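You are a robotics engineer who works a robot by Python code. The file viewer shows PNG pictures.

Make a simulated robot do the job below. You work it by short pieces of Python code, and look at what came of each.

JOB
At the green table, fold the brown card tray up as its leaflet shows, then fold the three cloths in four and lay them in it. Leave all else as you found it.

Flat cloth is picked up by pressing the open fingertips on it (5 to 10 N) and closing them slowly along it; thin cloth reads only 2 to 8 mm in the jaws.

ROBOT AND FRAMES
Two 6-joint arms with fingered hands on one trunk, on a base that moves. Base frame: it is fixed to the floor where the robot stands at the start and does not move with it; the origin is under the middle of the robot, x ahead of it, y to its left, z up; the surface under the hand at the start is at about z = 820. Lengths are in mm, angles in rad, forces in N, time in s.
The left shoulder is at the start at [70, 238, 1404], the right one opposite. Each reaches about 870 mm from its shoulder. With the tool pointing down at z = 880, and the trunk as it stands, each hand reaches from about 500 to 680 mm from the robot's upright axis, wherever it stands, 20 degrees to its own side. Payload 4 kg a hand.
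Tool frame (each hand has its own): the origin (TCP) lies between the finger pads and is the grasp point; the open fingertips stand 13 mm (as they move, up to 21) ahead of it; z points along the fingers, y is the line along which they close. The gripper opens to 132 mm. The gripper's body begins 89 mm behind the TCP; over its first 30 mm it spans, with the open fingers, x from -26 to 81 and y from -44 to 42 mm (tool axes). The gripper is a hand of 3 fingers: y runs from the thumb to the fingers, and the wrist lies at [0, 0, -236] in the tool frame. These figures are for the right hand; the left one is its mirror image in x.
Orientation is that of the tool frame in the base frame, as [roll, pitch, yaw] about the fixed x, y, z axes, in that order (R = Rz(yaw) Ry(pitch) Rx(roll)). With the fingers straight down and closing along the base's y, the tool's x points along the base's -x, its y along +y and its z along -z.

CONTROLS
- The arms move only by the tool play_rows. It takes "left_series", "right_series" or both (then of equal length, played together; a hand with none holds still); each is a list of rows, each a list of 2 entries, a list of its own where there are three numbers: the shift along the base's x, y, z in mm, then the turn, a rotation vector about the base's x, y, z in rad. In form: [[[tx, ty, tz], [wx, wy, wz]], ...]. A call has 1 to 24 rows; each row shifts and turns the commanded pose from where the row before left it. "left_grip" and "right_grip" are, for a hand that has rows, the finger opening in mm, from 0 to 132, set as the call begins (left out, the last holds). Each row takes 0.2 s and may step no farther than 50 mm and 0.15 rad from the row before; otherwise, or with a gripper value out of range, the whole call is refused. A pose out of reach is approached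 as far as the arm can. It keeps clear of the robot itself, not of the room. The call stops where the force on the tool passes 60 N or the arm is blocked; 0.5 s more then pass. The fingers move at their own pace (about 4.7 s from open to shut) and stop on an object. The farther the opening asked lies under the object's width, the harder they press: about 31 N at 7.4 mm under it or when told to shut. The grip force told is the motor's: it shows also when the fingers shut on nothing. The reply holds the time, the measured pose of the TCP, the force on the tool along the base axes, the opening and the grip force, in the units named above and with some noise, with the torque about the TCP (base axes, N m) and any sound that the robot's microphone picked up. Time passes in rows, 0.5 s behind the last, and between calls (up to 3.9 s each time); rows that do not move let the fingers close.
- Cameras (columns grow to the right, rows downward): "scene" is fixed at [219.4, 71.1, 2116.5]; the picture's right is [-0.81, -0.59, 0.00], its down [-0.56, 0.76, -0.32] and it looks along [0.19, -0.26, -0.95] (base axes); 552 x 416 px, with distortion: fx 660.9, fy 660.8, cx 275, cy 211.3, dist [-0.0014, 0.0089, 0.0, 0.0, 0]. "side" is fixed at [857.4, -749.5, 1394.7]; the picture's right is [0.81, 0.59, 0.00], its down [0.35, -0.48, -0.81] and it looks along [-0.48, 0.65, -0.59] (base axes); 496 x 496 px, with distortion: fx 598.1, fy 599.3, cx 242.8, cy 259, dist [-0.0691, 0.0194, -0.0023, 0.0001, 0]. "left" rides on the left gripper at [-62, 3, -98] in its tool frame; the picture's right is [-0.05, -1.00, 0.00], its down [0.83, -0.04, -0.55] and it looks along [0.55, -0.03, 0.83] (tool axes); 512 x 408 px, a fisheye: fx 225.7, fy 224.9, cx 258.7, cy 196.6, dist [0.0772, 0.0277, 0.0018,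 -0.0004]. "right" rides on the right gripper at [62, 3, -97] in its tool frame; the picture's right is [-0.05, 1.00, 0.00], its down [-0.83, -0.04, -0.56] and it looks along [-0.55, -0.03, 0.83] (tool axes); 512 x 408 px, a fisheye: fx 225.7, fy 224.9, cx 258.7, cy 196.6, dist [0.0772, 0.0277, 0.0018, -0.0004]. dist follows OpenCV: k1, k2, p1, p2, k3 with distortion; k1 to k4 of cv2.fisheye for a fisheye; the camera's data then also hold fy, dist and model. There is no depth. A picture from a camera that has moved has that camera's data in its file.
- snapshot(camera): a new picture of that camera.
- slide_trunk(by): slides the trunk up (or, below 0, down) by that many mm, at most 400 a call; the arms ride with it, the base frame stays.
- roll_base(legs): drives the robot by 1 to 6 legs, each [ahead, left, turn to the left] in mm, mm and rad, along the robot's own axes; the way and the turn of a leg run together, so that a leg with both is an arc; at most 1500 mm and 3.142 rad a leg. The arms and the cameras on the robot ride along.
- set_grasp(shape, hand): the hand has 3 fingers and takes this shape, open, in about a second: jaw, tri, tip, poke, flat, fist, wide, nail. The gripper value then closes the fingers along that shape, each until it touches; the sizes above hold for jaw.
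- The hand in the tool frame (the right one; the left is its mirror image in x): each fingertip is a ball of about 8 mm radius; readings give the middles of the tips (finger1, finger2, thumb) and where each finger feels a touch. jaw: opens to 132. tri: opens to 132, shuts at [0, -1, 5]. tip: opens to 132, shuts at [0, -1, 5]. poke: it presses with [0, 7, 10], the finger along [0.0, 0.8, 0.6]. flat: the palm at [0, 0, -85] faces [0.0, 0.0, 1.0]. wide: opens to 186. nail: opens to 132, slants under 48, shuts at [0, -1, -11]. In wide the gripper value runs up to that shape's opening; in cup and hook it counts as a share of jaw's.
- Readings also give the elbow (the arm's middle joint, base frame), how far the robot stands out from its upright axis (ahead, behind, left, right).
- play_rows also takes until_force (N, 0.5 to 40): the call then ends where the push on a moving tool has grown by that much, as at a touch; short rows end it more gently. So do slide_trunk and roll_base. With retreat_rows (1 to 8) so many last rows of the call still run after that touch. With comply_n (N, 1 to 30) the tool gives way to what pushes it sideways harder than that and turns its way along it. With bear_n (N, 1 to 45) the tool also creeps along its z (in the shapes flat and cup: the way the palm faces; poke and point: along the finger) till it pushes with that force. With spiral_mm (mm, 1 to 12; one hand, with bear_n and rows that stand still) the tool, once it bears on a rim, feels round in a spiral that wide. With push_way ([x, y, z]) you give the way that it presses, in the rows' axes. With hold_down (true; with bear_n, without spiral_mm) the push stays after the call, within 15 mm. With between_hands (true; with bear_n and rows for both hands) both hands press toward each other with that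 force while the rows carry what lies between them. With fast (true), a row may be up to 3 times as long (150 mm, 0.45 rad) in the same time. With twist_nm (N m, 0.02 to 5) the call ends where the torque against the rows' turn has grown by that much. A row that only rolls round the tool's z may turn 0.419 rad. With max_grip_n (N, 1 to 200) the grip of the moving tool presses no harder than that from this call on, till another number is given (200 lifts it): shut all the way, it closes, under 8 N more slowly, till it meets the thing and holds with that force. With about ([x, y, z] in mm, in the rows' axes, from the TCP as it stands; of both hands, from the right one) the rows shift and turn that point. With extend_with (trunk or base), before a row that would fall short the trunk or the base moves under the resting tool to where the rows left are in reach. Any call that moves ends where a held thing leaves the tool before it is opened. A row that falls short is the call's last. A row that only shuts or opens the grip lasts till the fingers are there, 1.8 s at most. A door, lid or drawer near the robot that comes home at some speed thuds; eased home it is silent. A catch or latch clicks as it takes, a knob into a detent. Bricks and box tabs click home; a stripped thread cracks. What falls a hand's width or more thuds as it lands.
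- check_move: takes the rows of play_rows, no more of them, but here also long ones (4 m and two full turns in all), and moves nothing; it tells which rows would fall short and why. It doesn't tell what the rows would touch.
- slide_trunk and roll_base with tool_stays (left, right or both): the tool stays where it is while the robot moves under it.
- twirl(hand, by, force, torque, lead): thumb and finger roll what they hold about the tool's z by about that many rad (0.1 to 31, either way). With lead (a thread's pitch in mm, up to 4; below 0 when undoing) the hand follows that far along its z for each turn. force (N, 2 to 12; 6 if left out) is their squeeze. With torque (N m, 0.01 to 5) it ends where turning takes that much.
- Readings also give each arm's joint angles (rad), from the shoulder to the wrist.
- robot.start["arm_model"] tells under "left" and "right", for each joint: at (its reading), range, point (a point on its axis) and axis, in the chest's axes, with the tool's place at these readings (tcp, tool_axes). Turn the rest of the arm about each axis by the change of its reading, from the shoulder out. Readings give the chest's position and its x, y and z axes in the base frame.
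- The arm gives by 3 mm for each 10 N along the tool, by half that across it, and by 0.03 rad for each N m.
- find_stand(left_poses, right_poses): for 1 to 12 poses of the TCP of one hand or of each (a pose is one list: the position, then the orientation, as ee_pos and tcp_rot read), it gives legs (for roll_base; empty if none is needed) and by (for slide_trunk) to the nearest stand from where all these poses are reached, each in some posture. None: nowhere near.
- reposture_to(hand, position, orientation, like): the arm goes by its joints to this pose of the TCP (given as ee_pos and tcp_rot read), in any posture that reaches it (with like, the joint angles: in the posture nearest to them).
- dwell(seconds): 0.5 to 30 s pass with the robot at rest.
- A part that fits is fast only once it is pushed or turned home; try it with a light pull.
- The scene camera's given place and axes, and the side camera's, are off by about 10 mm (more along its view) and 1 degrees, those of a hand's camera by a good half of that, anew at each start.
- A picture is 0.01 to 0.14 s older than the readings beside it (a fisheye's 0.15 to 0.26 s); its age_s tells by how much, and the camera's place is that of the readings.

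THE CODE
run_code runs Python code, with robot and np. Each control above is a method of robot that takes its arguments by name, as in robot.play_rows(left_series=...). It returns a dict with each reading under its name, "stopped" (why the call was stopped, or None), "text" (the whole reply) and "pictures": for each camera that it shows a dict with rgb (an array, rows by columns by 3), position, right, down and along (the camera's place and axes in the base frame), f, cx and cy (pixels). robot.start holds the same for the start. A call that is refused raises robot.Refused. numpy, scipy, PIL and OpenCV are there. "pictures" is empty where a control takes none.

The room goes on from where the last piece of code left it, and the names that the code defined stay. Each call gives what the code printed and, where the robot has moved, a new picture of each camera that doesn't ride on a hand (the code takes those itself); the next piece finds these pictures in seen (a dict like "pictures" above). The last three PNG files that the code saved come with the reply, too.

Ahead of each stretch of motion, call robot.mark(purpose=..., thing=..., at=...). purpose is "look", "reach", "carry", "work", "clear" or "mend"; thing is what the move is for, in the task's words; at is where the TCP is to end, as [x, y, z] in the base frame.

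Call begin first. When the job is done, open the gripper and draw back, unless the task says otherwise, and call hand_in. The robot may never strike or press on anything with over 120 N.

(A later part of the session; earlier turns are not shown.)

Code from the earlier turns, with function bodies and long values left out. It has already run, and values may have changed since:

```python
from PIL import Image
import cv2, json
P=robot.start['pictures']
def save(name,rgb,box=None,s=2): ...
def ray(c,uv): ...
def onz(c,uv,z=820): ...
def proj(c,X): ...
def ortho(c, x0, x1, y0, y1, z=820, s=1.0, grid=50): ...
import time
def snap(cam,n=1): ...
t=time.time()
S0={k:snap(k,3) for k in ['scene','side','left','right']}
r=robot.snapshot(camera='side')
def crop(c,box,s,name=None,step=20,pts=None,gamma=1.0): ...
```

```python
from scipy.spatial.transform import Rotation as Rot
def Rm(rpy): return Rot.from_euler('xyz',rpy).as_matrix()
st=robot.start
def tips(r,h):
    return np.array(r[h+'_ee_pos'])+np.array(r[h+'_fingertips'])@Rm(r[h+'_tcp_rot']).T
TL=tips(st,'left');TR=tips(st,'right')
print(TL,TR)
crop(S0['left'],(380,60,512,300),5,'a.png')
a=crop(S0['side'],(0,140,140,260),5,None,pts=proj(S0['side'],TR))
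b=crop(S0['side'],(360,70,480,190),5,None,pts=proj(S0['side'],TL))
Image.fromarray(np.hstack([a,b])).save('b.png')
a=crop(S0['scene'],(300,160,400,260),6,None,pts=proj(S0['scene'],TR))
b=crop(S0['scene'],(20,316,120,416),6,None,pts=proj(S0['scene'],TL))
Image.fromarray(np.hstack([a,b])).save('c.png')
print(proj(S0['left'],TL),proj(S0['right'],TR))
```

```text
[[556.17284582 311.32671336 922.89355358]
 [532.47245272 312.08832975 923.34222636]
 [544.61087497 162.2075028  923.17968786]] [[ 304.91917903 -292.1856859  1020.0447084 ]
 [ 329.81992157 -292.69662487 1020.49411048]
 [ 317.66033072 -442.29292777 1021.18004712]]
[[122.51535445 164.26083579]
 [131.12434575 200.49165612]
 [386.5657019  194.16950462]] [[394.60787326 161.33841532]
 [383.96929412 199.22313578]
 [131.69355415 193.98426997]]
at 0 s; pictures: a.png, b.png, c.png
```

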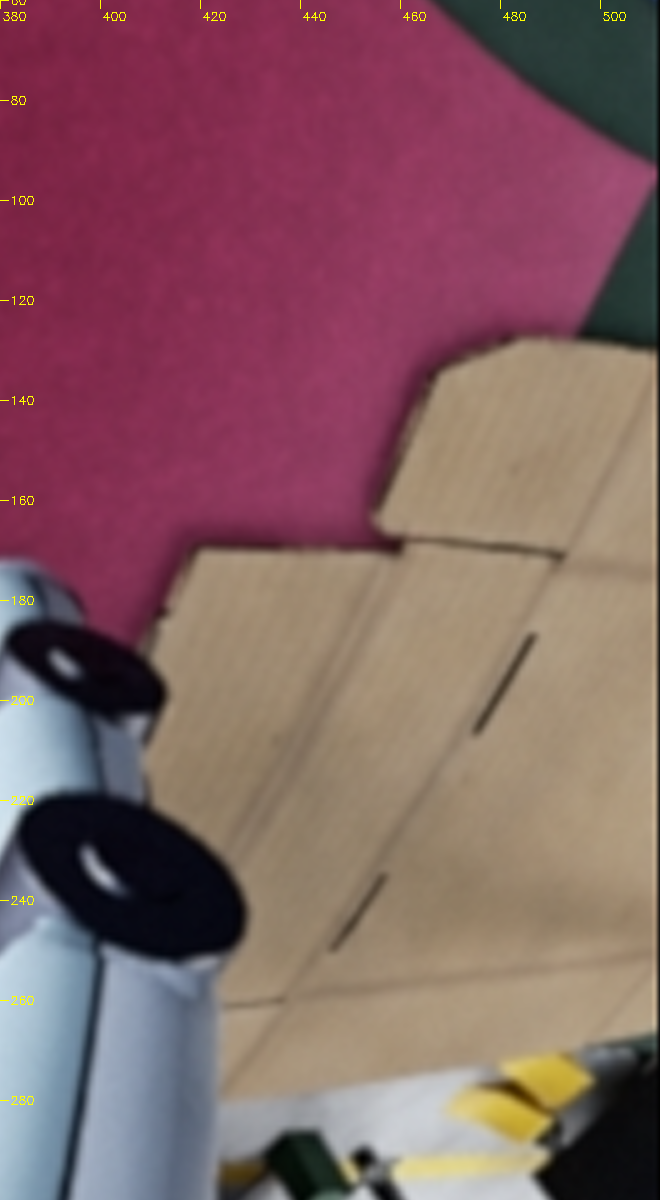

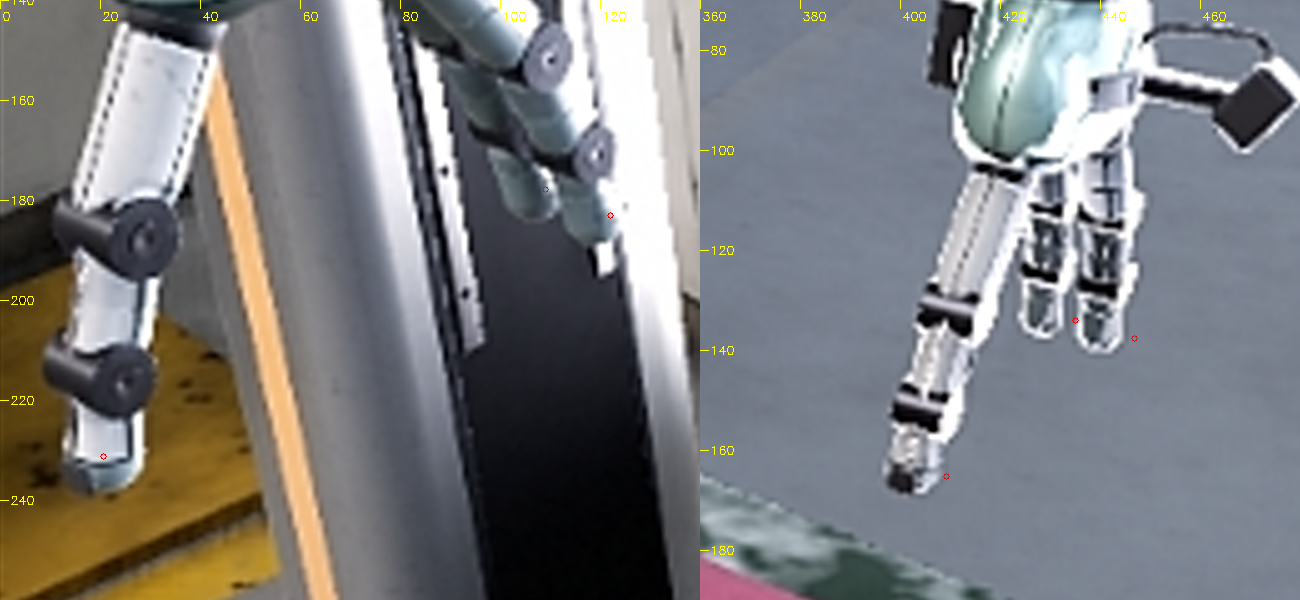

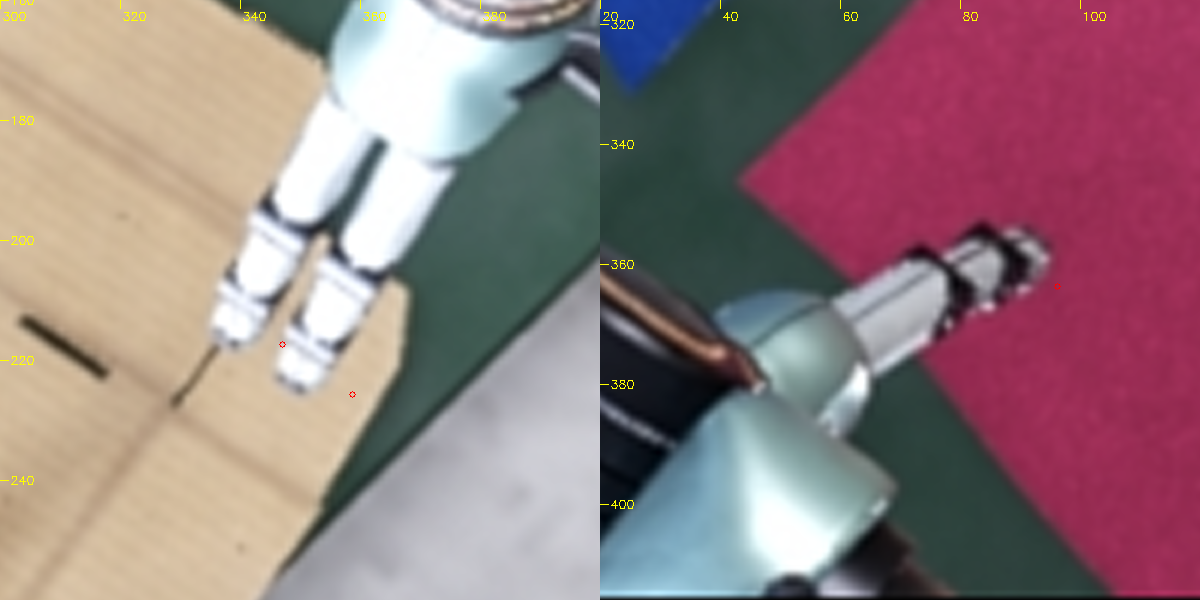

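```python
from scipy.optimize import least_squares
def cv(o,s,d): return {k:(o[0]+v[0]/s,o[1]+v[1]/s) for k,v in d.items()}
O={}
O['side']=cv((60,190),4,dict(NR=(290,495),FR=(680,698),NL=(667,198),FL=(1025,341),sRn0=(348,514),sRn1=(422,551),sRf0=(546,617),sRf1=(628,656),sLn0=(707,222),sLn1=(777,248),sLf0=(893,297),sLf1=(968,325),
  iRn=(30,721),iRf=(398,949),iLn=(848,69),iLf=(1162,179),wnR=(178,428),wnL=(556,152),wfR=(836,775),wfL=(1165,396),eNR1=(43,569),eNR2=(70,520),eFL1=(1218,274),eFL2=(1216,315),oRn=(160,600),oRf=(552,825),oLn=(757,126),oLf=(1104,260),eNL1=(697,88),eNL2=(650,98),eFR1=(635,914)))
O['scene']=cv((130,120),4,dict(FR=(517,243),NR=(796,430),FL=(245,598),NL=(534,799),sRf0=(605,312),sRf1=(551,276),sRn0=(751,410),sRn1=(695,373),sLf0=(347,656),sLf1=(292,618),sLn0=(497,763),sLn1=(440,722),
  iRf=(673,62),iLf=(92,822),iLn=(360,1018),wfR=(420,183),wfL=(150,529),wnR=(895,495),wnL=(638,868),eNR1=(952,352),eNR2=(948,405),eFL1=(77,677),eFL2=(90,622),oRf=(588,151),oLf=(166,704),oLn=(452,912),eNL1=(510,989),eNL2=(556,964),eFR1=(540,84),eFR2=(494,105)))
O['right']=cv((190,60),4,dict(NR=(421,270),FR=(417,665),NL=(1006,268),sRn0=(434,337),sRn1=(432,427),sRf0=(430,553),sRf1=(428,621),sLn0=(981,327),iRn=(39,321),iRf=(114,670),iLn=(1228,295),wnR=(421,86),wnL=(1036,105),wfR=(417,760),eNR1=(164,160),eNR2=(240,115),oRn=(226,283),oLn=(1127,275),eNL1=(1183,174),eNL2=(1150,137),eFR1=(241,744),eFR2=(298,758)))
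O['left']=cv((380,60),5,dict(FL=(566,555),NL=(285,999),sLf1=(534,634),sLf0=(475,735),sLn1=(385,875),sLn0=(332,951),iLf=(196,549),eFL1=(438,373),eFL2=(517,339),oLf=(403,542)))
# cloth corners
O['scene'].update(pk1=(143,253),pk2=(43.5,346),bl1=(131,247),lf1=(162.5,166.5))
O['side'].update(pk1=(384,289.5),pk2=(462,224),bl1=(402,297),pk3=(346.5,175))
O['left'].update(pk1=(512,93.5),pk3=(249,238))
O['right'].update(lf1=(331.5,282))
K={'side':[(TR[2],(20.8,231.2)),(TR[0],(105.4,179)),(TR[1],(117.8,183.6)),(TL[2],(402.6,164)),(TL[0],(440,136.2)),(TL[1],(428.2,133))],
   'scene':[(TR[1],(339.5,214.2)),(TR[0],(350.2,221.5)),(TL[2],(90.7,358.3))],
   'right':[(TR[0],(399.5,157.5)),(TR[1],(387.5,193.3)),(TR[2],(127,193))],
   'left':[(TL[0],(128,158)),(TL[1],(137,192)),(TL[2],(383,188))]}
def adj(c,p):
    # p: shift in camera axes (3), rotation in camera axes (3)
    A=np.stack([c['right'],c['down'],c['along']],1)
    B=A@Rot.from_rotvec(p[3:]).as_matrix()
    d=dict(c); d['position']=c['position']+A@p[:3]; d['right'],d['down'],d['along']=B.T
    return d
cams=['scene','side','left','right']
names=sorted({k for c in O for k in O[c] if sum(k in O[d] for d in O)>=2})
X0=np.array([onz(S0[[c for c in cams if k in O[c]][0]],O[[c for c in cams if k in O[c]][0]][k])[0] for k in names])
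sig={'scene':[8,8,15,.015,.015,.015],'side':[8,8,15,.015,.015,.015],'left':[4,4,6,.009,.009,.009],'right':[4,4,6,.009,.009,.009]}
def res(v):
    X=v[24:].reshape(-1,3); out=[]
    for i,c in enumerate(cams):
        p=v[6*i:6*i+6]; C=adj(S0[c],p)
        ks=[k for k in O[c] if k in names]
        out.append(((proj(C,X[[names.index(k) for k in ks]])-np.array([O[c][k] for k in ks]))/0.4).ravel())
        out.append(((proj(C,[a for a,b in K[c]])-np.array([b for a,b in K[c]]))/(0.8 if c in('scene','side') else 2.5)).ravel())
        out.append(p/np.array(sig[c]))
    return np.concatenate(out)
sol=least_squares(res,np.r_[np.zeros(24),X0.ravel()],loss='soft_l1',x_scale='jac')
np.set_printoptions(precision=3,suppress=True,linewidth=150)
CP={c:sol.x[6*i:6*i+6] for i,c in enumerate(cams)}
print(CP, np.sqrt(np.mean(sol.fun**2)))
XB=dict(zip(names,sol.x[24:].reshape(-1,3)))
for k in names: print(k,XB[k].round(1))
```

```text
{'scene': array([-0.622, -0.145, -8.56 , -0.007,  0.011, -0.001]), 'side': array([  6.99 ,   0.102, -16.988,  -0.003,  -0.001,   0.005]), 'left': array([-1.381,  3.006, -4.642, -0.007,  0.004,  0.005]), 'right': array([ 0.908,  1.114,  4.92 , -0.007, -0.005,  0.007])} 0.6299081796558976
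FL [523.6 -83.7 824. ]
FR [ 527.1 -317.3  822.7]
NL [346.3 -86.4 823.3]
NR [ 349.8 -319.8  822.6]
bl1 [653.5 -47.6 817.8]
eFL1 [565.3  -1.3 825.7]
eFL2 [576.9 -25.2 824. ]
eFR1 [ 570.9 -398.1  824.2]
eFR2 [ 583.2 -372.9  823.6]
eNL1 [302.3  -6.3 823.6]
eNL2 [290.5 -29.  823.5]
eNR1 [ 307.7 -401.9  824.2]
eNR2 [ 294.7 -377.1  822.8]
iLf [513.7  49.2 824.7]
iLn [351.2  46.4 824.6]
iRf [ 521.2 -450.4  824. ]
iRn [ 359.3 -452.6  822.5]
lf1 [ 710.6 -221.7  823.7]
oLf [521.4 -17.4 823.8]
oLn [345.9 -19.6 824.4]
oRf [ 526.8 -383.5  821.1]
oRn [ 351.2 -386.1  821.7]
pk1 [624.4 -52.5 822.5]
pk2 [659.8 204.5 820.7]
pk3 [402.2 242.5 823. ]
sLf0 [463.6 -89.5 823.8]
sLf1 [498.7 -88.7 824.1]
sLn0 [371.2 -90.7 823.7]
sLn1 [406.6 -90.1 824.1]
sRf0 [ 466.8 -313.8  822.8]
sRf1 [ 501.6 -313.   823.6]
sRn0 [ 374.5 -315.   822.7]
sRn1 [ 409.8 -314.5  823.1]
wfL [584.2 -82.5 823.9]
wfR [ 588.5 -314.9  823. ]
wnL [284.9 -89.7 823.2]
wnR [ 288.9 -319.8  824.5]
at 0 s; pictures: none, as the robot has not moved
```

```python
AM=st['arm_model']
JI=[0,1,3,4,5,6]
def fk(h,q,full=False):
    m=AM[h]; R=np.eye(3); t=np.zeros(3); pts=[]; axs=[]
    for i in range(7):
        p=np.array(m['point'][i]); a=np.array(m['axis'][i])
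        pts.append(R@p+t); axs.append(R@a)
        if i==2: continue
        Ri=Rot.from_rotvec(a/np.linalg.norm(a)*(q[i]-m['at'][i])).as_matrix()
        t=t+R@(p-Ri@p); R=R@Ri
    T=np.array(m['tool_axes']).T
    P_=R@np.array(m['tcp'])+t
    if full: return P_,R@T,np.array(pts),np.array(axs)
    return P_,R@T
def ik(h,p,R,q0,n=60):
    q=np.array(q0,float); rg=np.array(AM[h]['range'])
    for it in range(n):
        P_,R_,pts,axs=fk(h,q,True)
        e=np.r_[(p-P_)/300,Rot.from_matrix(R@R_.T).as_rotvec()]
        if np.linalg.norm(e)<1e-3: break
        J=np.array([np.r_[np.cross(axs[i],P_-pts[i])/300,axs[i]] for i in JI]).T
        dq=J.T@np.linalg.solve(J@J.T+1e-3*np.eye(6),e)
        dq*=min(1,0.5/np.abs(dq).max())
        q[JI]+=dq; q=np.clip(q,rg[:,0],rg[:,1])
    return q,np.linalg.norm(e)
def margin(h,q):
    rg=np.array(AM[h]['range']); return np.minimum(q-rg[:,0],rg[:,1]-q)[JI].min()
RD=np.diag([-1.,1,-1])
def Rz(a): return Rot.from_rotvec([0,0,a]).as_matrix()
def Rx(a): return Rot.from_rotvec([a,0,0]).as_matrix()
def Ry(a): return Rot.from_rotvec([0,a,0]).as_matrix()
for cz in (1403,1480):
  print('chest z',cz,' left hand, tool down z=835; margin of joints 1-6 (cols y)')
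  ys=range(400,-201,-50)
  print('    ',' '.join('%5d'%y for y in ys))
  for x in range(750,249,-50):
    row=[]
    for y in ys:
        best=-1
        for q0 in (AM['left']['at'],[-0.3,0.8,0,2.0,-1.0,-1.3,2.0]):
            q,e=ik('left',np.array([x,y,835-cz]),RD,q0)
            if e<3e-3: best=max(best,margin('left',q))
        row.append('%5.2f'%best if best>=0 else '    -')
    print(x,' '.join(row))
```

```text
chest z 1403  left hand, tool down z=835; margin of joints 1-6 (cols y)
       400   350   300   250   200   150   100    50     0   -50  -100  -150  -200
750     -     -     -     -     -     -     -     -     -     -     -     -     -
700     -     -     -     -     -     -     -     -     -     -     -     -     -
650     -     -     -     -     -     -     -     -     -     -     -     -     -
600     -  0.29  0.47  0.42  0.34  0.26     -     -     -     -     -     -     -
550  0.62  0.57  0.52  0.42  0.33  0.23  0.15  0.07  0.00     -     -     -     -
500  0.52  0.48  0.46  0.43  0.31  0.20  0.10  0.01     -     -     -     -     -
450  0.49  0.44  0.41  0.40  0.30  0.17  0.05     -     -     -     -     -     -
400  0.49  0.44  0.39  0.38  0.28  0.13     -     -     -     -     -     -     -
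350  0.54  0.46  0.41  0.38  0.26  0.08     -     -     -     -     -     -     -
300  0.62  0.52  0.45  0.41  0.23  0.03     -     -     -     -     -     -     -
250  0.56  0.52  0.47  0.46  0.21     -     -     -     -     -     -     -     -
chest z 1480  left hand, tool down z=835; margin of joints 1-6 (cols y)
       400   350   300   250   200   150   100    50     0   -50  -100  -150  -200
750     -     -     -     -     -     -     -     -     -     -     -     -     -
700     -     -     -     -     -     -     -     -     -     -     -     -     -
650     -     -     -     -     -     -     -     -     -     -     -     -     -
600     -     -     -     -     -     -     -     -     -     -     -     -     -
550     -     -  0.36  0.42  0.34  0.18     -     -     -     -     -     -     -
500  0.68  0.60  0.52  0.42  0.33  0.24  0.15  0.08     -     -     -     -     -
450  0.72  0.63  0.53  0.43  0.32  0.22  0.12  0.03     -     -     -     -     -
400  0.71  0.67  0.55  0.43  0.31  0.19  0.08     -     -     -     -     -     -
350  0.72  0.67  0.57  0.43  0.29  0.16  0.04     -     -     -     -     -     -
300  0.76  0.71  0.59  0.44  0.28  0.13     -     -     -     -     -     -     -
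250  0.69  0.69  0.61  0.44  0.27  0.10     -     -     -     -     -     -     -
at 0 s; pictures: none, as the robot has not moved
```

```python
C0={c:adj(S0[c],CP[c]) for c in cams}
print('edge',onz(C0['scene'],[(347,255),(390,213),(220,381),(190,414)],820))
print('edge',onz(C0['right'],[(190,68.7),(250,73.5),(300,78.5),(100,70.5),(20,80)],820))
print('edge',onz(C0['left'],[(204,239.5),(280,252),(360,259),(232,2)],820))
def ori(yaw,tx=0,ty=0):
    # yaw: direction of tool +y relative to +Y; then lean so that the tool points toward +X by tx and +Y by ty (deg)
    v=np.array([np.tan(np.radians(tx)),np.tan(np.radians(ty)),-1.]); v/=np.linalg.norm(v)
    ax=np.cross([0,0,-1.],v); s=np.linalg.norm(ax)
    Rt=np.eye(3) if s<1e-9 else Rot.from_rotvec(ax/s*np.arcsin(s)).as_matrix()
    return Rt@Rz(np.radians(yaw))@RD
def best_ik(h,p,R):
    b=(-1,None)
    sg=1 if h=='left' else -1
    for q0 in ([0.4,0,0,1.4,0,-1.8,0],[-0.3,0.8,0,2.0,-sg*1.0,-1.3,0],[0.2,-0.2,0,1.4,0,-1.5,2],[0.2,-0.2,0,1.4,0,-1.5,-2]):
        q,e=ik(h,np.array(p,float),R,q0)
        if e<3e-3 and margin(h,q)>b[0]: b=(margin(h,q),q)
    return b
keys=[('right',(0,-10,836),ori(180,0,28)),('right',(0,-10,836),ori(0,0,28)),
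      ('left',(-135,40,825),ori(-90,30,-15)),('left',(-40,40,880),ori(-90,0,-20)),
      ('left',(135,60,825),ori(-90,-10,-10)),('left',(135,90,825),ori(-90,-10,0)),('left',(30,40,880),ori(-90,0,-20)),
      ('left',(0,240,825),ori(0,0,-10)),('left',(0,80,900),ori(0,0,-10)),('left',(0,115,850),ori(0,0,0))]
for cz in (1403,1350,1300):
  for xc in (437,467,500):
    print(cz,xc,[round(best_ik(h,np.array(p)+[xc,0,-cz],R)[0],2) for h,p,R in keys])
```

```text
edge [[ 287.208 -293.942  820.   ]
 [ 265.395 -421.538  820.   ]
 [ 344.308   55.974  820.   ]
 [ 353.185  137.173  820.   ]]
edge [[ 262.457 -450.128  820.   ]
 [ 276.317 -375.474  820.   ]
 [ 285.307 -313.199  820.   ]
 [ 241.4   -578.513  820.   ]
 [ 217.63  -736.326  820.   ]]
edge [[392.2   302.213 820.   ]
 [373.094 199.165 820.   ]
 [356.37   73.332 820.   ]
 [652.497 263.98  820.   ]]
1403 437 [np.float64(0.11), np.float64(0.11), -1, np.float64(0.01), -1, -1, np.float64(0.09), np.float64(0.44), np.float64(0.03), np.float64(0.06)]
1403 467 [np.float64(0.14), np.float64(0.14), -1, np.float64(0.05), -1, -1, np.float64(0.12), np.float64(0.46), np.float64(0.07), np.float64(0.09)]
1403 500 [np.float64(0.16), np.float64(0.16), -1, np.float64(0.08), -1, -1, np.float64(0.15), np.float64(0.49), np.float64(0.1), np.float64(0.12)]
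1350 437 [np.float64(0.07), np.float64(0.07), -1, -1, np.float64(0.18), np.float64(0.16), np.float64(0.05), np.float64(0.28), -1, np.float64(0.0)]
1350 467 [np.float64(0.1), np.float64(0.1), -1, -1, -1, -1, np.float64(0.09), np.float64(0.29), np.float64(0.02), np.float64(0.05)]
1350 500 [np.float64(0.13), np.float64(0.13), -1, np.float64(0.04), -1, -1, np.float64(0.12), np.float64(0.32), np.float64(0.07), np.float64(0.09)]
1300 437 [np.float64(0.02), np.float64(0.02), -1, -1, np.float64(0.16), np.float64(0.14), np.float64(0.0), np.float64(0.13), -1, -1]
1300 467 [np.float64(0.06), np.float64(0.06), -1, -1, -1, -1, np.float64(0.05), np.float64(0.15), -1, np.float64(0.0)]
1300 500 [np.float64(0.1), np.float64(0.1), -1, -1, -1, -1, np.float64(0.09), np.float64(0.18), np.float64(0.02), np.float64(0.05)]
at 0 s; pictures: none, as the robot has not moved
```

```python
LAST={}
def upd(r):
    for k,v in r.items():
        if k not in('pictures',): LAST[k]=v
    return r
upd(st)
def pose(h): return np.array(LAST[h+'_ee_pos'],float),Rm(LAST[h+'_tcp_rot'])
def show(r=None,hs=('left','right')):
    r=r or LAST
    print('t',r.get('time_s'),'stopped:',r.get('stopped'))
    for h in hs:
        print(' ',h,np.array(r[h+'_ee_pos']),np.array(r[h+'_tcp_rot']),'F',np.array(r[h+'_contact_force']),'T',np.array(r[h+'_ft_torque']),'gap',r[h+'_finger_gap'],r[h+'_finger_force'])
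    known=('time_s','left_','right_','trunk','robot x','stands','chest')
    for l in r['text'].split('\n'):
        if not l.startswith(known) or 'touch' in l: print('  >',l)
def cam(k,n=1): return adj(snap(k,n),CP[k])
robot.mark(purpose='reach',thing='brown card tray',at=[531,15,928])
r=upd(robot.set_grasp(shape='nail',hand='left'))
print(r['text'])
r=upd(robot.roll_base(legs=[[-15,-222,0]]))
print(r['text'])
c=cam('left',2); crop(c,(0,0,512,408),2.5,'a.png',step=50)
```

```text
time_s: 0.9
left_ee_pos: [544.8, 237.5, 928.0]
left_tcp_rot: [3.138, -0.002, -3.14]
left_contact_force: [0.1, 0.1, 0.1]
left_ft_torque: [-0.01, 0.02, 0.01]
left_finger_gap: 131.9
left_finger_force: 0.1
left_shape: nail
left_fingertips: [[-12.0, 73.8, 4.9], [11.7, 74.6, 4.5], [-0.2, -75.3, 4.4]]
left_joint angles: [0.422, 0.0, 0.0, 1.375, -0.002, -1.798, 1.571]
left_elbow: [229.0, 238.0, 1124.0]
right_ee_pos: [317.7, -366.7, 1025.8]
right_tcp_rot: [3.14, -0.002, -3.142]
right_contact_force: [0.0, 0.0, 0.1]
right_ft_torque: [-0.01, 0.0, 0.0]
right_finger_gap: 131.9
right_finger_force: 0.0
right_shape: jaw
right_fingertips: [[12.7, 74.9, 5.8], [-12.2, 74.4, 5.3], [-0.1, -75.2, 4.4]]
right_joint angles: [-0.469, 1.463, 0.0, 2.314, 1.171, -1.299, -0.798]
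right_elbow: [81.0, -556.0, 1360.0]
trunk travel left (down, up): [-849.0, 91.0]
robot x, y, heading: [2.3, 0.9, 0.001]
stands out: [630.0, 240.0, 320.0, 630.0]
chest position: [2.9, -1.3, 1403.3]
chest axes: [[1.0, 0.0, -0.0021], [0.0, 1.0, 0.0009], [0.0021, -0.0009, 1.0]]
time_s: 3.2
left_ee_pos: [530.2, 12.6, 928.2]
left_tcp_rot: [3.138, -0.002, -3.14]
left_contact_force: [0.0, -0.4, -0.1]
left_ft_torque: [0.06, 0.01, -0.01]
left_finger_gap: 131.9
left_finger_force: 0.0
left_shape: nail
left_fingertips: [[-12.0, 73.8, 4.9], [11.7, 74.6, 4.5], [-0.2, -75.3, 4.4]]
left_joint angles: [0.422, 0.0, 0.0, 1.375, -0.002, -1.798, 1.571]
left_elbow: [214.0, 14.0, 1124.0]
right_ee_pos: [302.9, -592.0, 1025.0]
right_tcp_rot: [3.138, -0.003, -3.142]
right_contact_force: [-0.1, -0.1, 0.1]
right_ft_torque: [0.01, -0.02, 0.0]
right_finger_gap: 131.9
right_finger_force: 0.1
right_shape: jaw
right_fingertips: [[12.7, 74.9, 5.8], [-12.2, 74.4, 5.3], [-0.1, -75.2, 4.4]]
right_joint angles: [-0.473, 1.471, 0.0, 2.313, 1.173, -1.292, -0.798]
right_elbow: [67.0, -780.0, 1362.0]
trunk travel left (down, up): [-849.0, 91.0]
robot x, y, heading: [-13.5, -225.0, 0.001]
stands out: [630.0, 240.0, 320.0, 630.0]
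chest position: [-11.6, -226.5, 1403.3]
chest axes: [[1.0, 0.0, -0.0021], [0.0, 1.0, 0.0022], [0.0021, -0.0022, 1.0]]
at 3 s; pictures: scene, side, a.png
```

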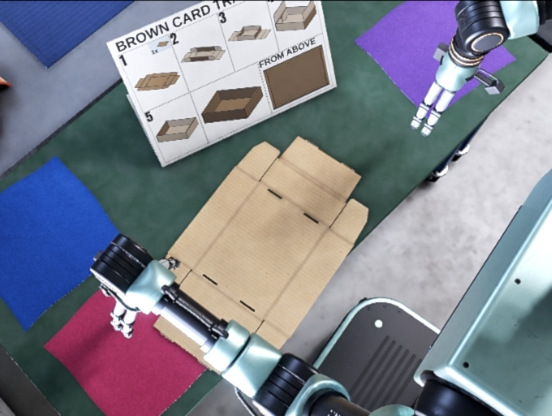

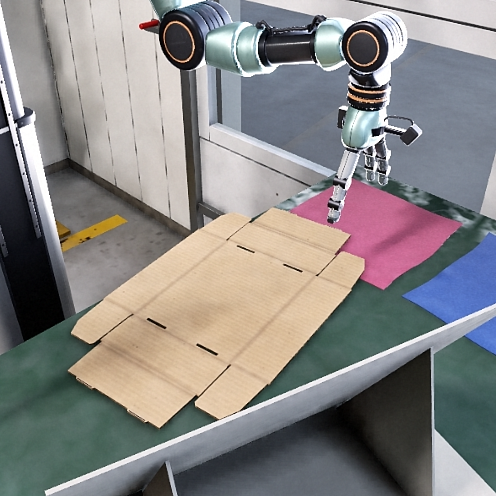

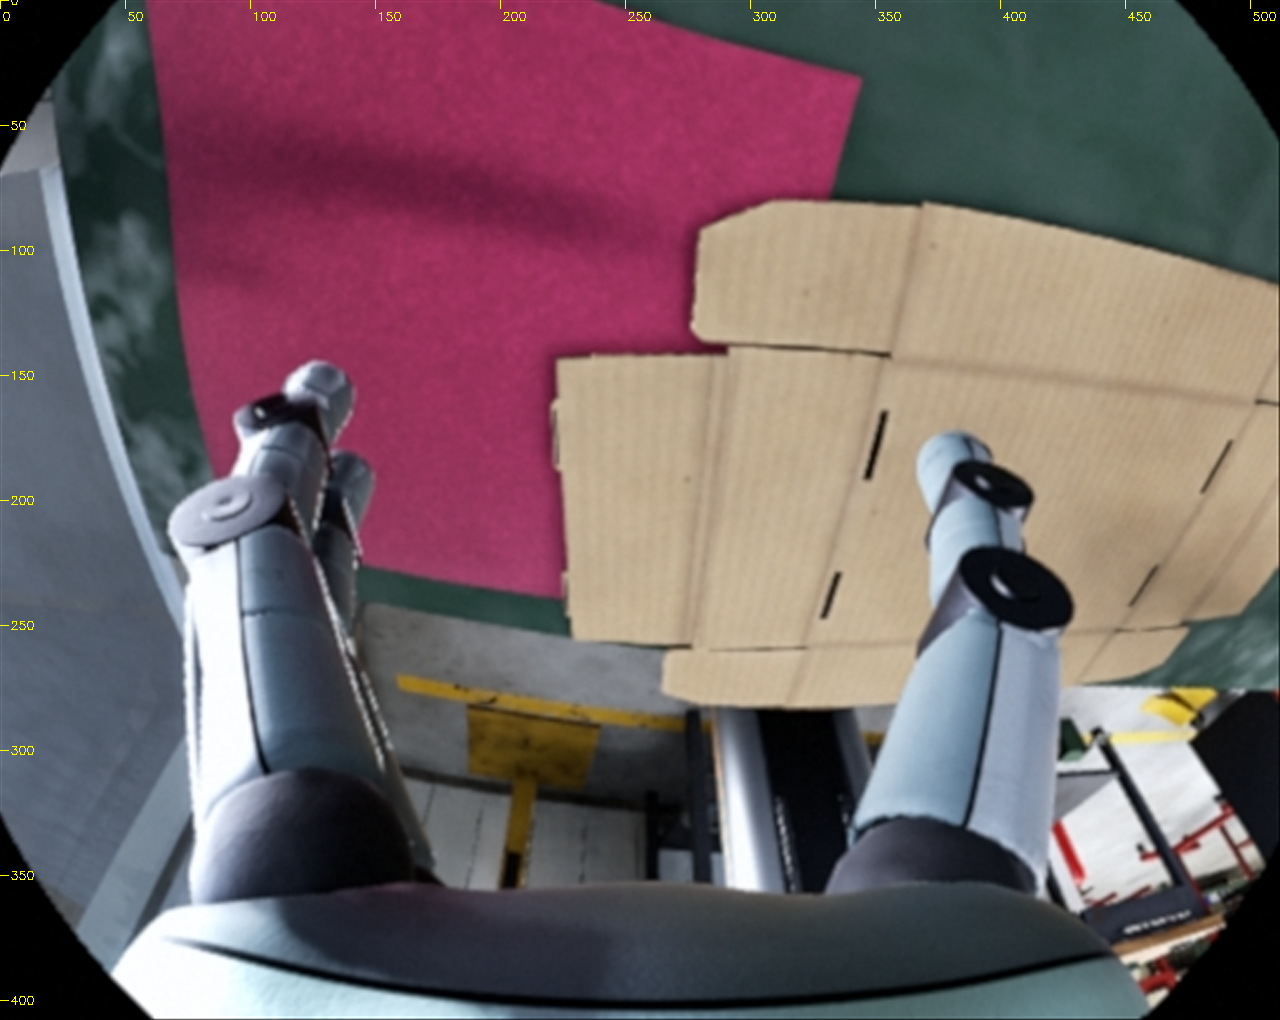

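```python
from scipy.spatial.transform import Slerp
CMD={h:pose(h) for h in('left','right')}
def sync(*hs):
    for h in hs or ('left','right'): CMD[h]=pose(h)
def rv(R): return Rot.from_matrix(R).as_rotvec()
def seg(a,b,n,ease=False):
    w=rv(b[1]@a[1].T); out=[]
    for i in range(1,n+1):
        s=i/n
        if ease: s=s*s*(3-2*s)
        out.append((a[0]+(np.asarray(b[0],float)-a[0])*s,Rot.from_rotvec(w*s).as_matrix()@a[1]))
    return out
def nrows(a,b,v=40,w=0.13):
    return max(1,int(np.ceil(max(np.linalg.norm(np.asarray(b[0])-a[0])/v,np.linalg.norm(rv(b[1]@a[1].T))/w))))
def line(h,*wps,v=40,w=0.13,start=None):
    a=start or CMD[h]; out=[]
    for b in wps:
        b=(np.asarray(b[0],float),a[1] if b[1] is None else b[1])
        out+=seg(a,b,nrows(a,b,v,w)); a=b
    return out
def curve(h,ctrl,R=None,n=None,v=40,w=0.13,start=None,rend=1.0,rbeg=0.0):
    # Bezier through control points, turning on the way
    a=start or CMD[h]; Pc=[a[0]]+[np.asarray(c,float) for c in ctrl]
    R=a[1] if R is None else R; wv=rv(R@a[1].T)
    ts=np.linspace(0,1,200); B=[np.tile(p,(200,1)) for p in Pc]
    while len(B)>1: B=[B[i]*(1-ts[:,None])+B[i+1]*ts[:,None] for i in range(len(B)-1)]
    B=B[0]; L=np.r_[0,np.cumsum(np.linalg.norm(np.diff(B,axis=0),axis=1))]+ts*1e-6
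    n=n or max(1,int(np.ceil(max(L[-1]/v,np.linalg.norm(wv)/w/(rend-rbeg)))))
    out=[]
    for i in range(1,n+1):
        s=i/n; p=np.array([np.interp(s*L[-1],L,B[:,k]) for k in range(3)])
        out.append((p,Rot.from_rotvec(wv*np.clip((s-rbeg)/(rend-rbeg),0,1)).as_matrix()@a[1]))
    return out
def torows(a,ps):
    rows=[]
    for b in ps:
        rows.append([[float(x) for x in b[0]-a[0]],[float(x) for x in rv(b[1]@a[1].T)]]); a=b
    return rows
def pad(L,Rr):
    n=max(len(L or []),len(Rr or []))
    if L: L=L+[L[-1]]*(n-len(L))
    if Rr: Rr=Rr+[Rr[-1]]*(n-len(Rr))
    return L,Rr,n
def hold(h,n): return [CMD[h]]*n
def check(left=None,right=None,starts=None):
    L,Rr,n=pad(left,right); k={}
    step=max(1,int(np.ceil(n/24)))
    def thin(x): 
        y=x[step-1::step]
        return y if (n%step==0) else y+[x[-1]]
    if L: k['left_series']=torows(CMD['left'],thin(L))
    if Rr: k['right_series']=torows(CMD['right'],thin(Rr))
    print(robot.check_move(**k)['text'])
def margins(h,ps,chest=None,q0=None):
    ch=np.array(LAST['chest position']) if chest is None else np.array(chest); A=np.array(LAST['chest axes']).T
    q=np.array(LAST[h+'_joint angles']) if q0 is None else q0; out=[]
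    for p,R in ps:
        q,e=ik(h,A.T@(p-ch),A.T@R,q); out.append(round(float(margin(h,q)),2) if e<3e-3 else -1)
    return out,q
LOG=[]
def play(left=None,right=None,lg=None,rg=None,quiet=False,**kw):
    L,Rr,n=pad(left,right); r=None
    for i in range(0,n,24):
        k=dict(kw)
        if L:
            k['left_series']=torows(CMD['left'],L[i:i+24])
            if lg is not None: k['left_grip']=lg
        if Rr:
            k['right_series']=torows(CMD['right'],Rr[i:i+24])
            if rg is not None: k['right_grip']=rg
        r=upd(robot.play_rows(**k)); LOG.append(r['text'])
        if r['stopped'] or 'bear_n' in kw or 'comply_n' in kw:
            if L: sync('left')
            if Rr: sync('right')
            if r['stopped']: break
        else:
            if L: CMD['left']=L[i:i+24][-1]
            if Rr: CMD['right']=Rr[i:i+24][-1]
    if not quiet: show(r,[h for h,x in(('left',L),('right',Rr)) if x])
    return r
c=cam('left',1)
crop(c,(200,50,512,300),4,'a.png',pts=proj(c,[XB[k] for k in names]))
HR=ori(0,0,35)
pr=curve('right',[(380,-400,1000),(440,-205,930),(440,-205,850)],HR,n=20)
pl=curve('left',[(450,-40,950),(285,-103,900)],ori(-90,30,-20),n=20)
print(margins('right',pr),margins('left',pl+line('left',((285,-103,815),ori(-90,35,-20)),start=pl[-1])))
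check(pl,pr)
```

```text
([0.22, 0.18, 0.07, 0.0, -1, -1, -1, -1, -1, -1, 0.0, 0.05, 0.09, 0.14, 0.12, 0.1, 0.08, 0.08, 0.09, 0.11], array([ 0.148, -0.287,  0.   ,  1.311,  0.328, -1.446, -1.569])) ([0.21, 0.21, 0.22, 0.24, 0.27, 0.24, 0.22, 0.19, 0.16, 0.13, 0.11, 0.09, 0.07, 0.06, 0.05, 0.05, 0.06, 0.07, 0.08, 0.1, 0.14, 0.18, 0.2], array([-0.708, -0.198,  0.   ,  1.901,  0.386, -0.67 , -0.413]))
left hand would fall short: row 7, 8, 9, 10, 11, 12, 13, 14, 15, 16, 17, 18, 19, 20 (row 7: the arm would meet the robot's body; short by 5.0 mm and 0.035 rad; no clear posture reaches the last pose from here; it does with the base -71.0 mm ahead and -71.0 to the left; it does with the tool turned by [-0.175, -0.192, -0.035] rad about the base axes; with extend_with the robot looks for a place from which the rows are in reach)
right hand would fall short: row 5, 6, 7, 9, 16, 17, 18, 19 (row 5: joint 5 at its end (1 is at the shoulder); short by 13.0 mm and 0.017 rad; no clear posture reaches the last pose from here; it does with the base 71.0 mm ahead and 71.0 to the left; it does with the tool turned by [0.262, 0.0, 0.0] rad about the base axes; with extend_with the robot looks for a place from which the rows are in reach)
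left fingertips at the last pose, as now bent (base frame): [[350.0, -109.0, 935.0], [352.0, -86.0, 928.0], [220.0, -109.0, 862.0]]
right fingertips at the last pose, as now bent (base frame): [[426.0, -140.0, 890.0], [450.0, -140.0, 890.0], [438.0, -263.0, 806.0]]
at 3 s; pictures: scene, side, a.png
```

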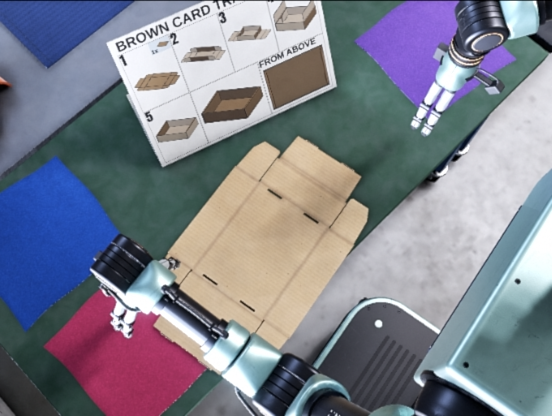

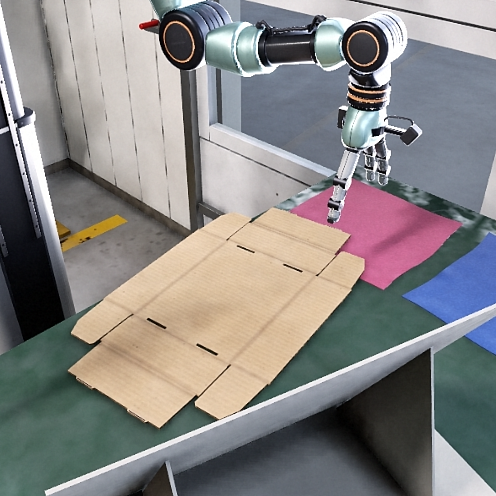

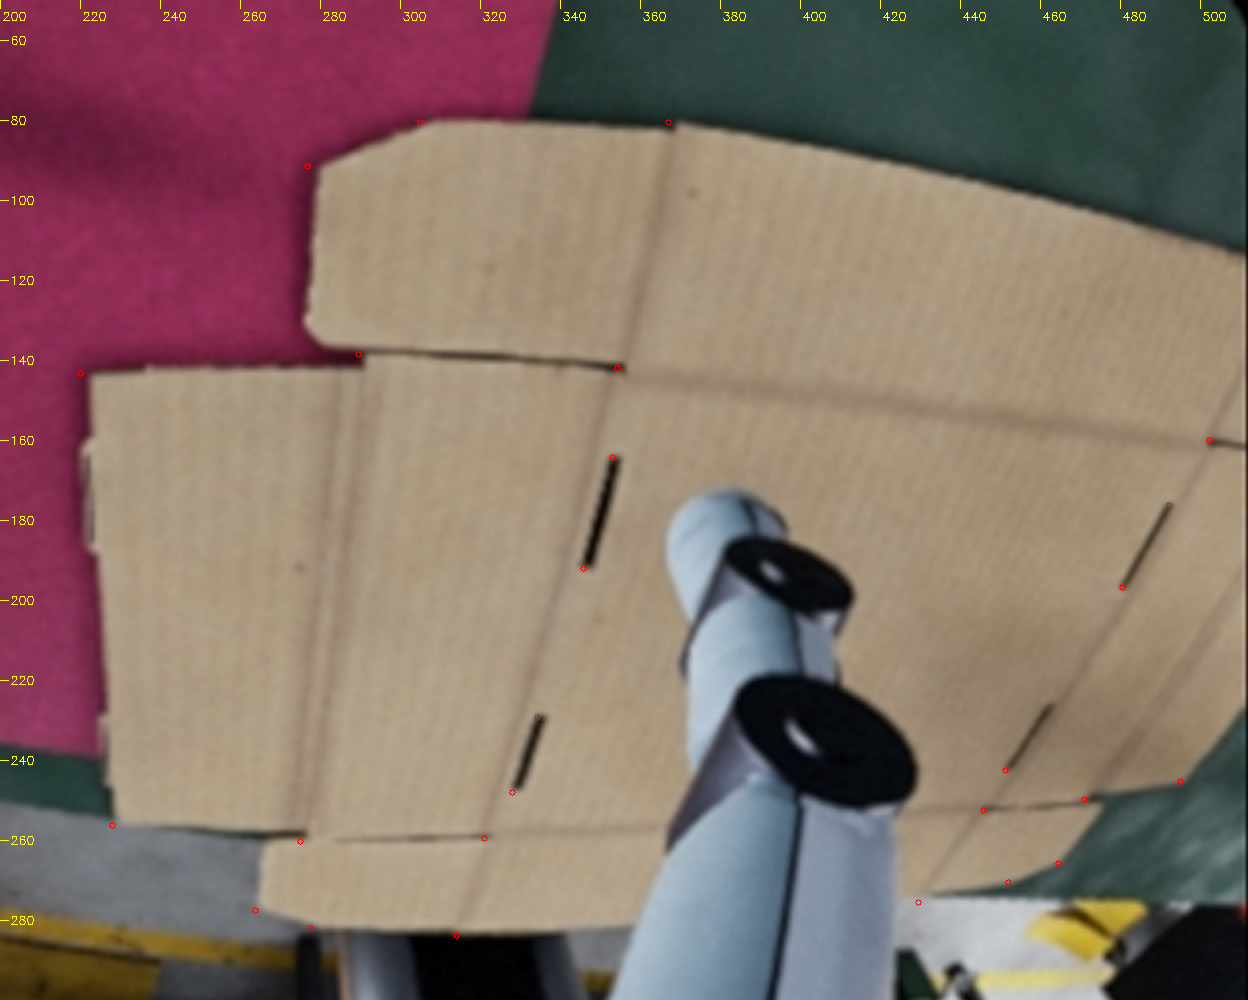

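```python
def ok(h,p,R):
    r=robot.check_move(**{h+'_series':torows(CMD[h],[(np.array(p,float),R)])})
    return r
t=time.time(); r=ok('left',(450,-100,840),RD); print(r.keys(),r['text'],time.time()-t)
r=ok('left',(450,0,840),RD); print(r['text'])
ch=np.array(LAST['chest position'])
for x in (650,600,550,500,450,400,350,300,250,200):
    s=''
    for y in (300,250,200,175,150,125,100,75):
        p=np.array([x+ch[0],y+ch[1],840]); r=ok('left',p,RD); tx=r['text']
        m,q=best_ik('left',p-ch,RD)
        code='ok' if 'fall short' not in tx.split('\n')[0] or 'no row' in tx else ('B ' if 'body' in tx else 'J ')
        s+=' %s(%5.2f,%5.2f)'%(code,*( (q[0],q[1]) if q is not None else (9,9)))
    print(x,s)
print(time.time()-t)
```

```text
dict_keys(['stopped', 'text', 'left hand would fall short', 'left fingertips at the last pose, as now bent (base frame)', 'pictures']) left hand would fall short: row 1 (row 1: the arm would meet the robot's body; short by 69.0 mm and 0.0 rad; no clear posture reaches the last pose from here; it does with the base -71.0 mm ahead and -71.0 to the left; it does with the tool turned by [-0.262, 0.0, 0.0] rad about the base axes; with extend_with the robot looks for a place from which the rows are in reach)
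left fingertips at the last pose, as now bent (base frame): [[461.0, -24.0, 835.0], [437.0, -24.0, 835.0], [449.0, -173.0, 837.0]] 0.14549708366394043
every row is in reach
left fingertips at the last pose, as now bent (base frame): [[461.0, 76.0, 835.0], [437.0, 76.0, 835.0], [449.0, -73.0, 837.0]]
650  J ( 9.00, 9.00) J ( 9.00, 9.00) J ( 9.00, 9.00) J ( 9.00, 9.00) J ( 9.00, 9.00) J ( 9.00, 9.00) J ( 9.00, 9.00) J ( 9.00, 9.00)
600  ok( 0.74, 0.10) ok( 0.72, 0.02) ok( 0.73,-0.06) ok( 0.75,-0.11) ok( 0.77,-0.15) ok( 0.82,-0.18) ok( 9.00, 9.00) J ( 9.00, 9.00)
550  ok( 0.47, 0.12) ok( 0.46, 0.02) ok( 0.47,-0.08) ok( 0.47,-0.12) ok( 0.48,-0.17) ok( 0.50,-0.22) B ( 0.52,-0.26) B ( 0.54,-0.30)
500  ok( 0.28, 0.14) ok( 0.28, 0.03) ok( 0.28,-0.09) ok( 0.28,-0.15) B ( 0.29,-0.20) B ( 0.30,-0.25) B ( 0.31,-0.30) B ( 0.32,-0.35)
450  ok( 0.11, 0.16) ok( 0.11, 0.03) ok( 0.11,-0.10) ok( 0.12,-0.17) B ( 0.12,-0.23) B ( 0.12,-0.30) B ( 0.13,-0.35) B ( 9.00, 9.00)
400  ok(-0.05, 0.19) ok(-0.05, 0.04) ok(-0.05,-0.12) B (-0.05,-0.20) B (-0.05,-0.28) B (-0.04,-0.35) B ( 9.00, 9.00) B ( 9.00, 9.00)
350  ok(-0.20, 0.23) ok(-0.20, 0.04) ok(-0.20,-0.15) B (-0.20,-0.24) B (-0.21,-0.33) B ( 9.00, 9.00) B ( 9.00, 9.00) B ( 9.00, 9.00)
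300  ok(-0.37, 0.27) ok(-0.36, 0.05) ok(-0.36,-0.17) B (-0.37,-0.28) B (-0.37,-0.38) B ( 9.00, 9.00) B ( 9.00, 9.00) B ( 9.00, 9.00)
250  ok(-0.53, 0.31) ok(-0.52, 0.06) B (-0.52,-0.20) B (-0.53,-0.32) B ( 9.00, 9.00) B ( 9.00, 9.00) B ( 9.00, 9.00) B ( 9.00, 9.00)
200  ok(-0.70, 0.35) ok(-0.68, 0.07) B (-0.69,-0.23) B (-0.70,-0.37) B ( 9.00, 9.00) B ( 9.00, 9.00) B ( 9.00, 9.00) B ( 9.00, 9.00)
12.422088146209717
at 3 s; pictures: scene, side
```

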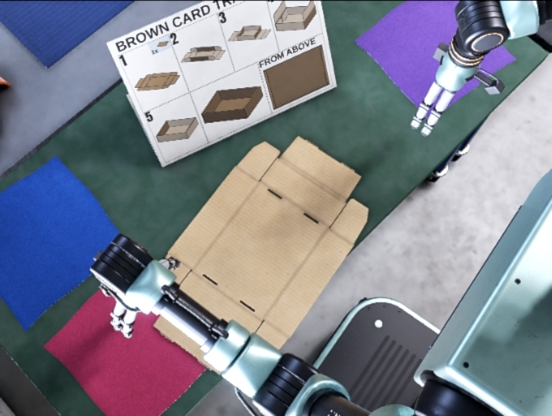

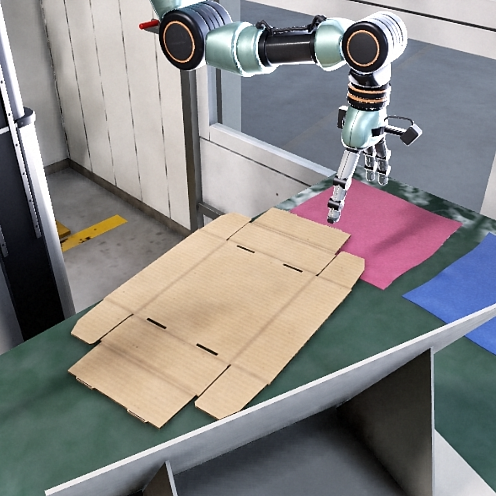

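```python
def margin(h,q):
    rg=np.array(AM[h]['range']); m=np.minimum(q-rg[:,0],rg[:,1]-q)[JI].min()
    lim=-0.18-0.25*max(0,q[0]-0.35)
    return min(m,q[1]-lim)
HR=ori(-90,0,52)
pr=curve('right',[(330,-520,900),(440,-300,930),(440,-225,862)],HR,n=22,rbeg=0.1)
NLo=ori(-90,24,-35)
pl=curve('left',[(450,0,930),(262,-132,890)],NLo,n=22)
print(margins('right',pr),margins('left',pl+line('left',((280,-132,815),NLo),start=pl[-1])))
check(pl,pr)
```

```text
([0.24, 0.23, 0.14, 0.08, 0.04, 0.02, 0.01, 0.0, 0.01, 0.02, 0.03, 0.06, 0.09, 0.12, 0.16, 0.2, 0.18, 0.16, 0.13, 0.11, 0.09, 0.07], array([ 0.159, -0.113,  0.   ,  1.228,  0.805, -1.429, -0.12 ])) ([0.18, 0.17, 0.17, 0.16, 0.15, 0.15, 0.14, 0.13, 0.12, 0.12, 0.11, 0.11, 0.1, 0.1, 0.1, 0.09, 0.09, 0.09, 0.09, 0.09, 0.08, 0.08, 0.1, 0.11], array([-0.574, -0.067,  0.   ,  1.843,  0.651, -0.993, -0.335]))
every row is in reach
left fingertips at the last pose, as now bent (base frame): [[330.0, -135.0, 918.0], [333.0, -115.0, 905.0], [192.0, -140.0, 861.0]]
right fingertips at the last pose, as now bent (base frame): [[512.0, -212.0, 870.0], [512.0, -227.0, 851.0], [363.0, -220.0, 861.0]]
at 3 s; pictures: scene, side
```

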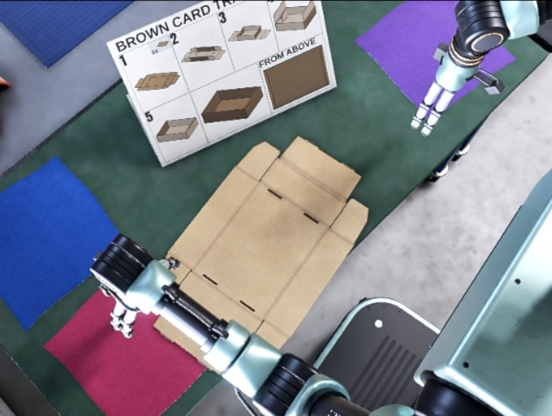

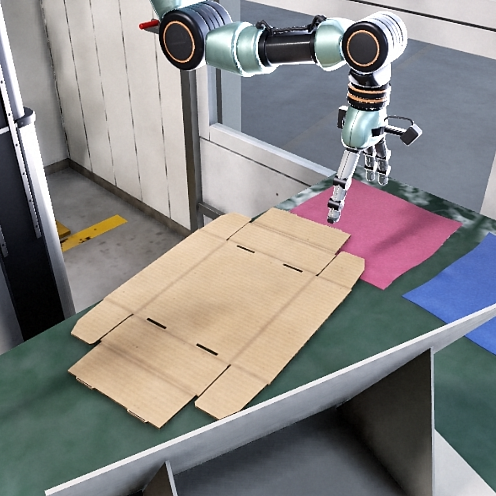

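```python
pr=curve('right',[(330,-520,890),(432,-300,930),(432,-225,856)],HR,n=22,rbeg=0.1)
pl=curve('left',[(450,0,930),(262,-132,870)],NLo,n=22)
robot.mark(purpose='reach',thing='brown card tray (floor panel and near long wall)',at=[432,-225,856])
r=play(pl,pr,lg=40,rg=0)
print(r['left_fingertips'],r['right_fingertips'],r['chest position'])
c=cam('left',2); crop(c,(0,0,512,408),2.5,'a.png',step=50,pts=proj(c,[XB[k] for k in names]))
c=cam('right',2); crop(c,(0,0,512,408),2.5,'b.png',step=50,pts=proj(c,[XB[k] for k in names]))
c=cam('side',2); crop(c,(50,100,350,380),4,'c.png',pts=proj(c,np.r_[tips(r,'left'),tips(r,'right')]))
```

```text
t 8.9 stopped: None
  left [ 260.6 -130.2  870.5] [2.721 0.571 1.447] F [ 0.  -0.4 -0.1] T [ 0.02 -0.01  0.01] gap 40.3 0.1
  right [ 429.7 -223.3  857.9] [-3.138 -0.907  1.567] F [-0.3  0.2  0. ] T [-0.04 -0.03 -0.04] gap 0.0 8.3
  > left joints allow a turn about the tool's z of: [2.618, -3.142]
  > right joints allow a turn about the tool's z of: [3.142, -2.793]
[[-12.2, 27.1, -11.3], [12.1, 27.6, -10.8], [0.1, -29.4, -12.0]] [[12.2, -0.3, 3.0], [-12.3, 0.2, 2.6], [0.1, -2.5, 0.8]] [-13.3, -223.3, 1403.3]
at 9 s; pictures: scene, side, a.png, b.png, c.png
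```

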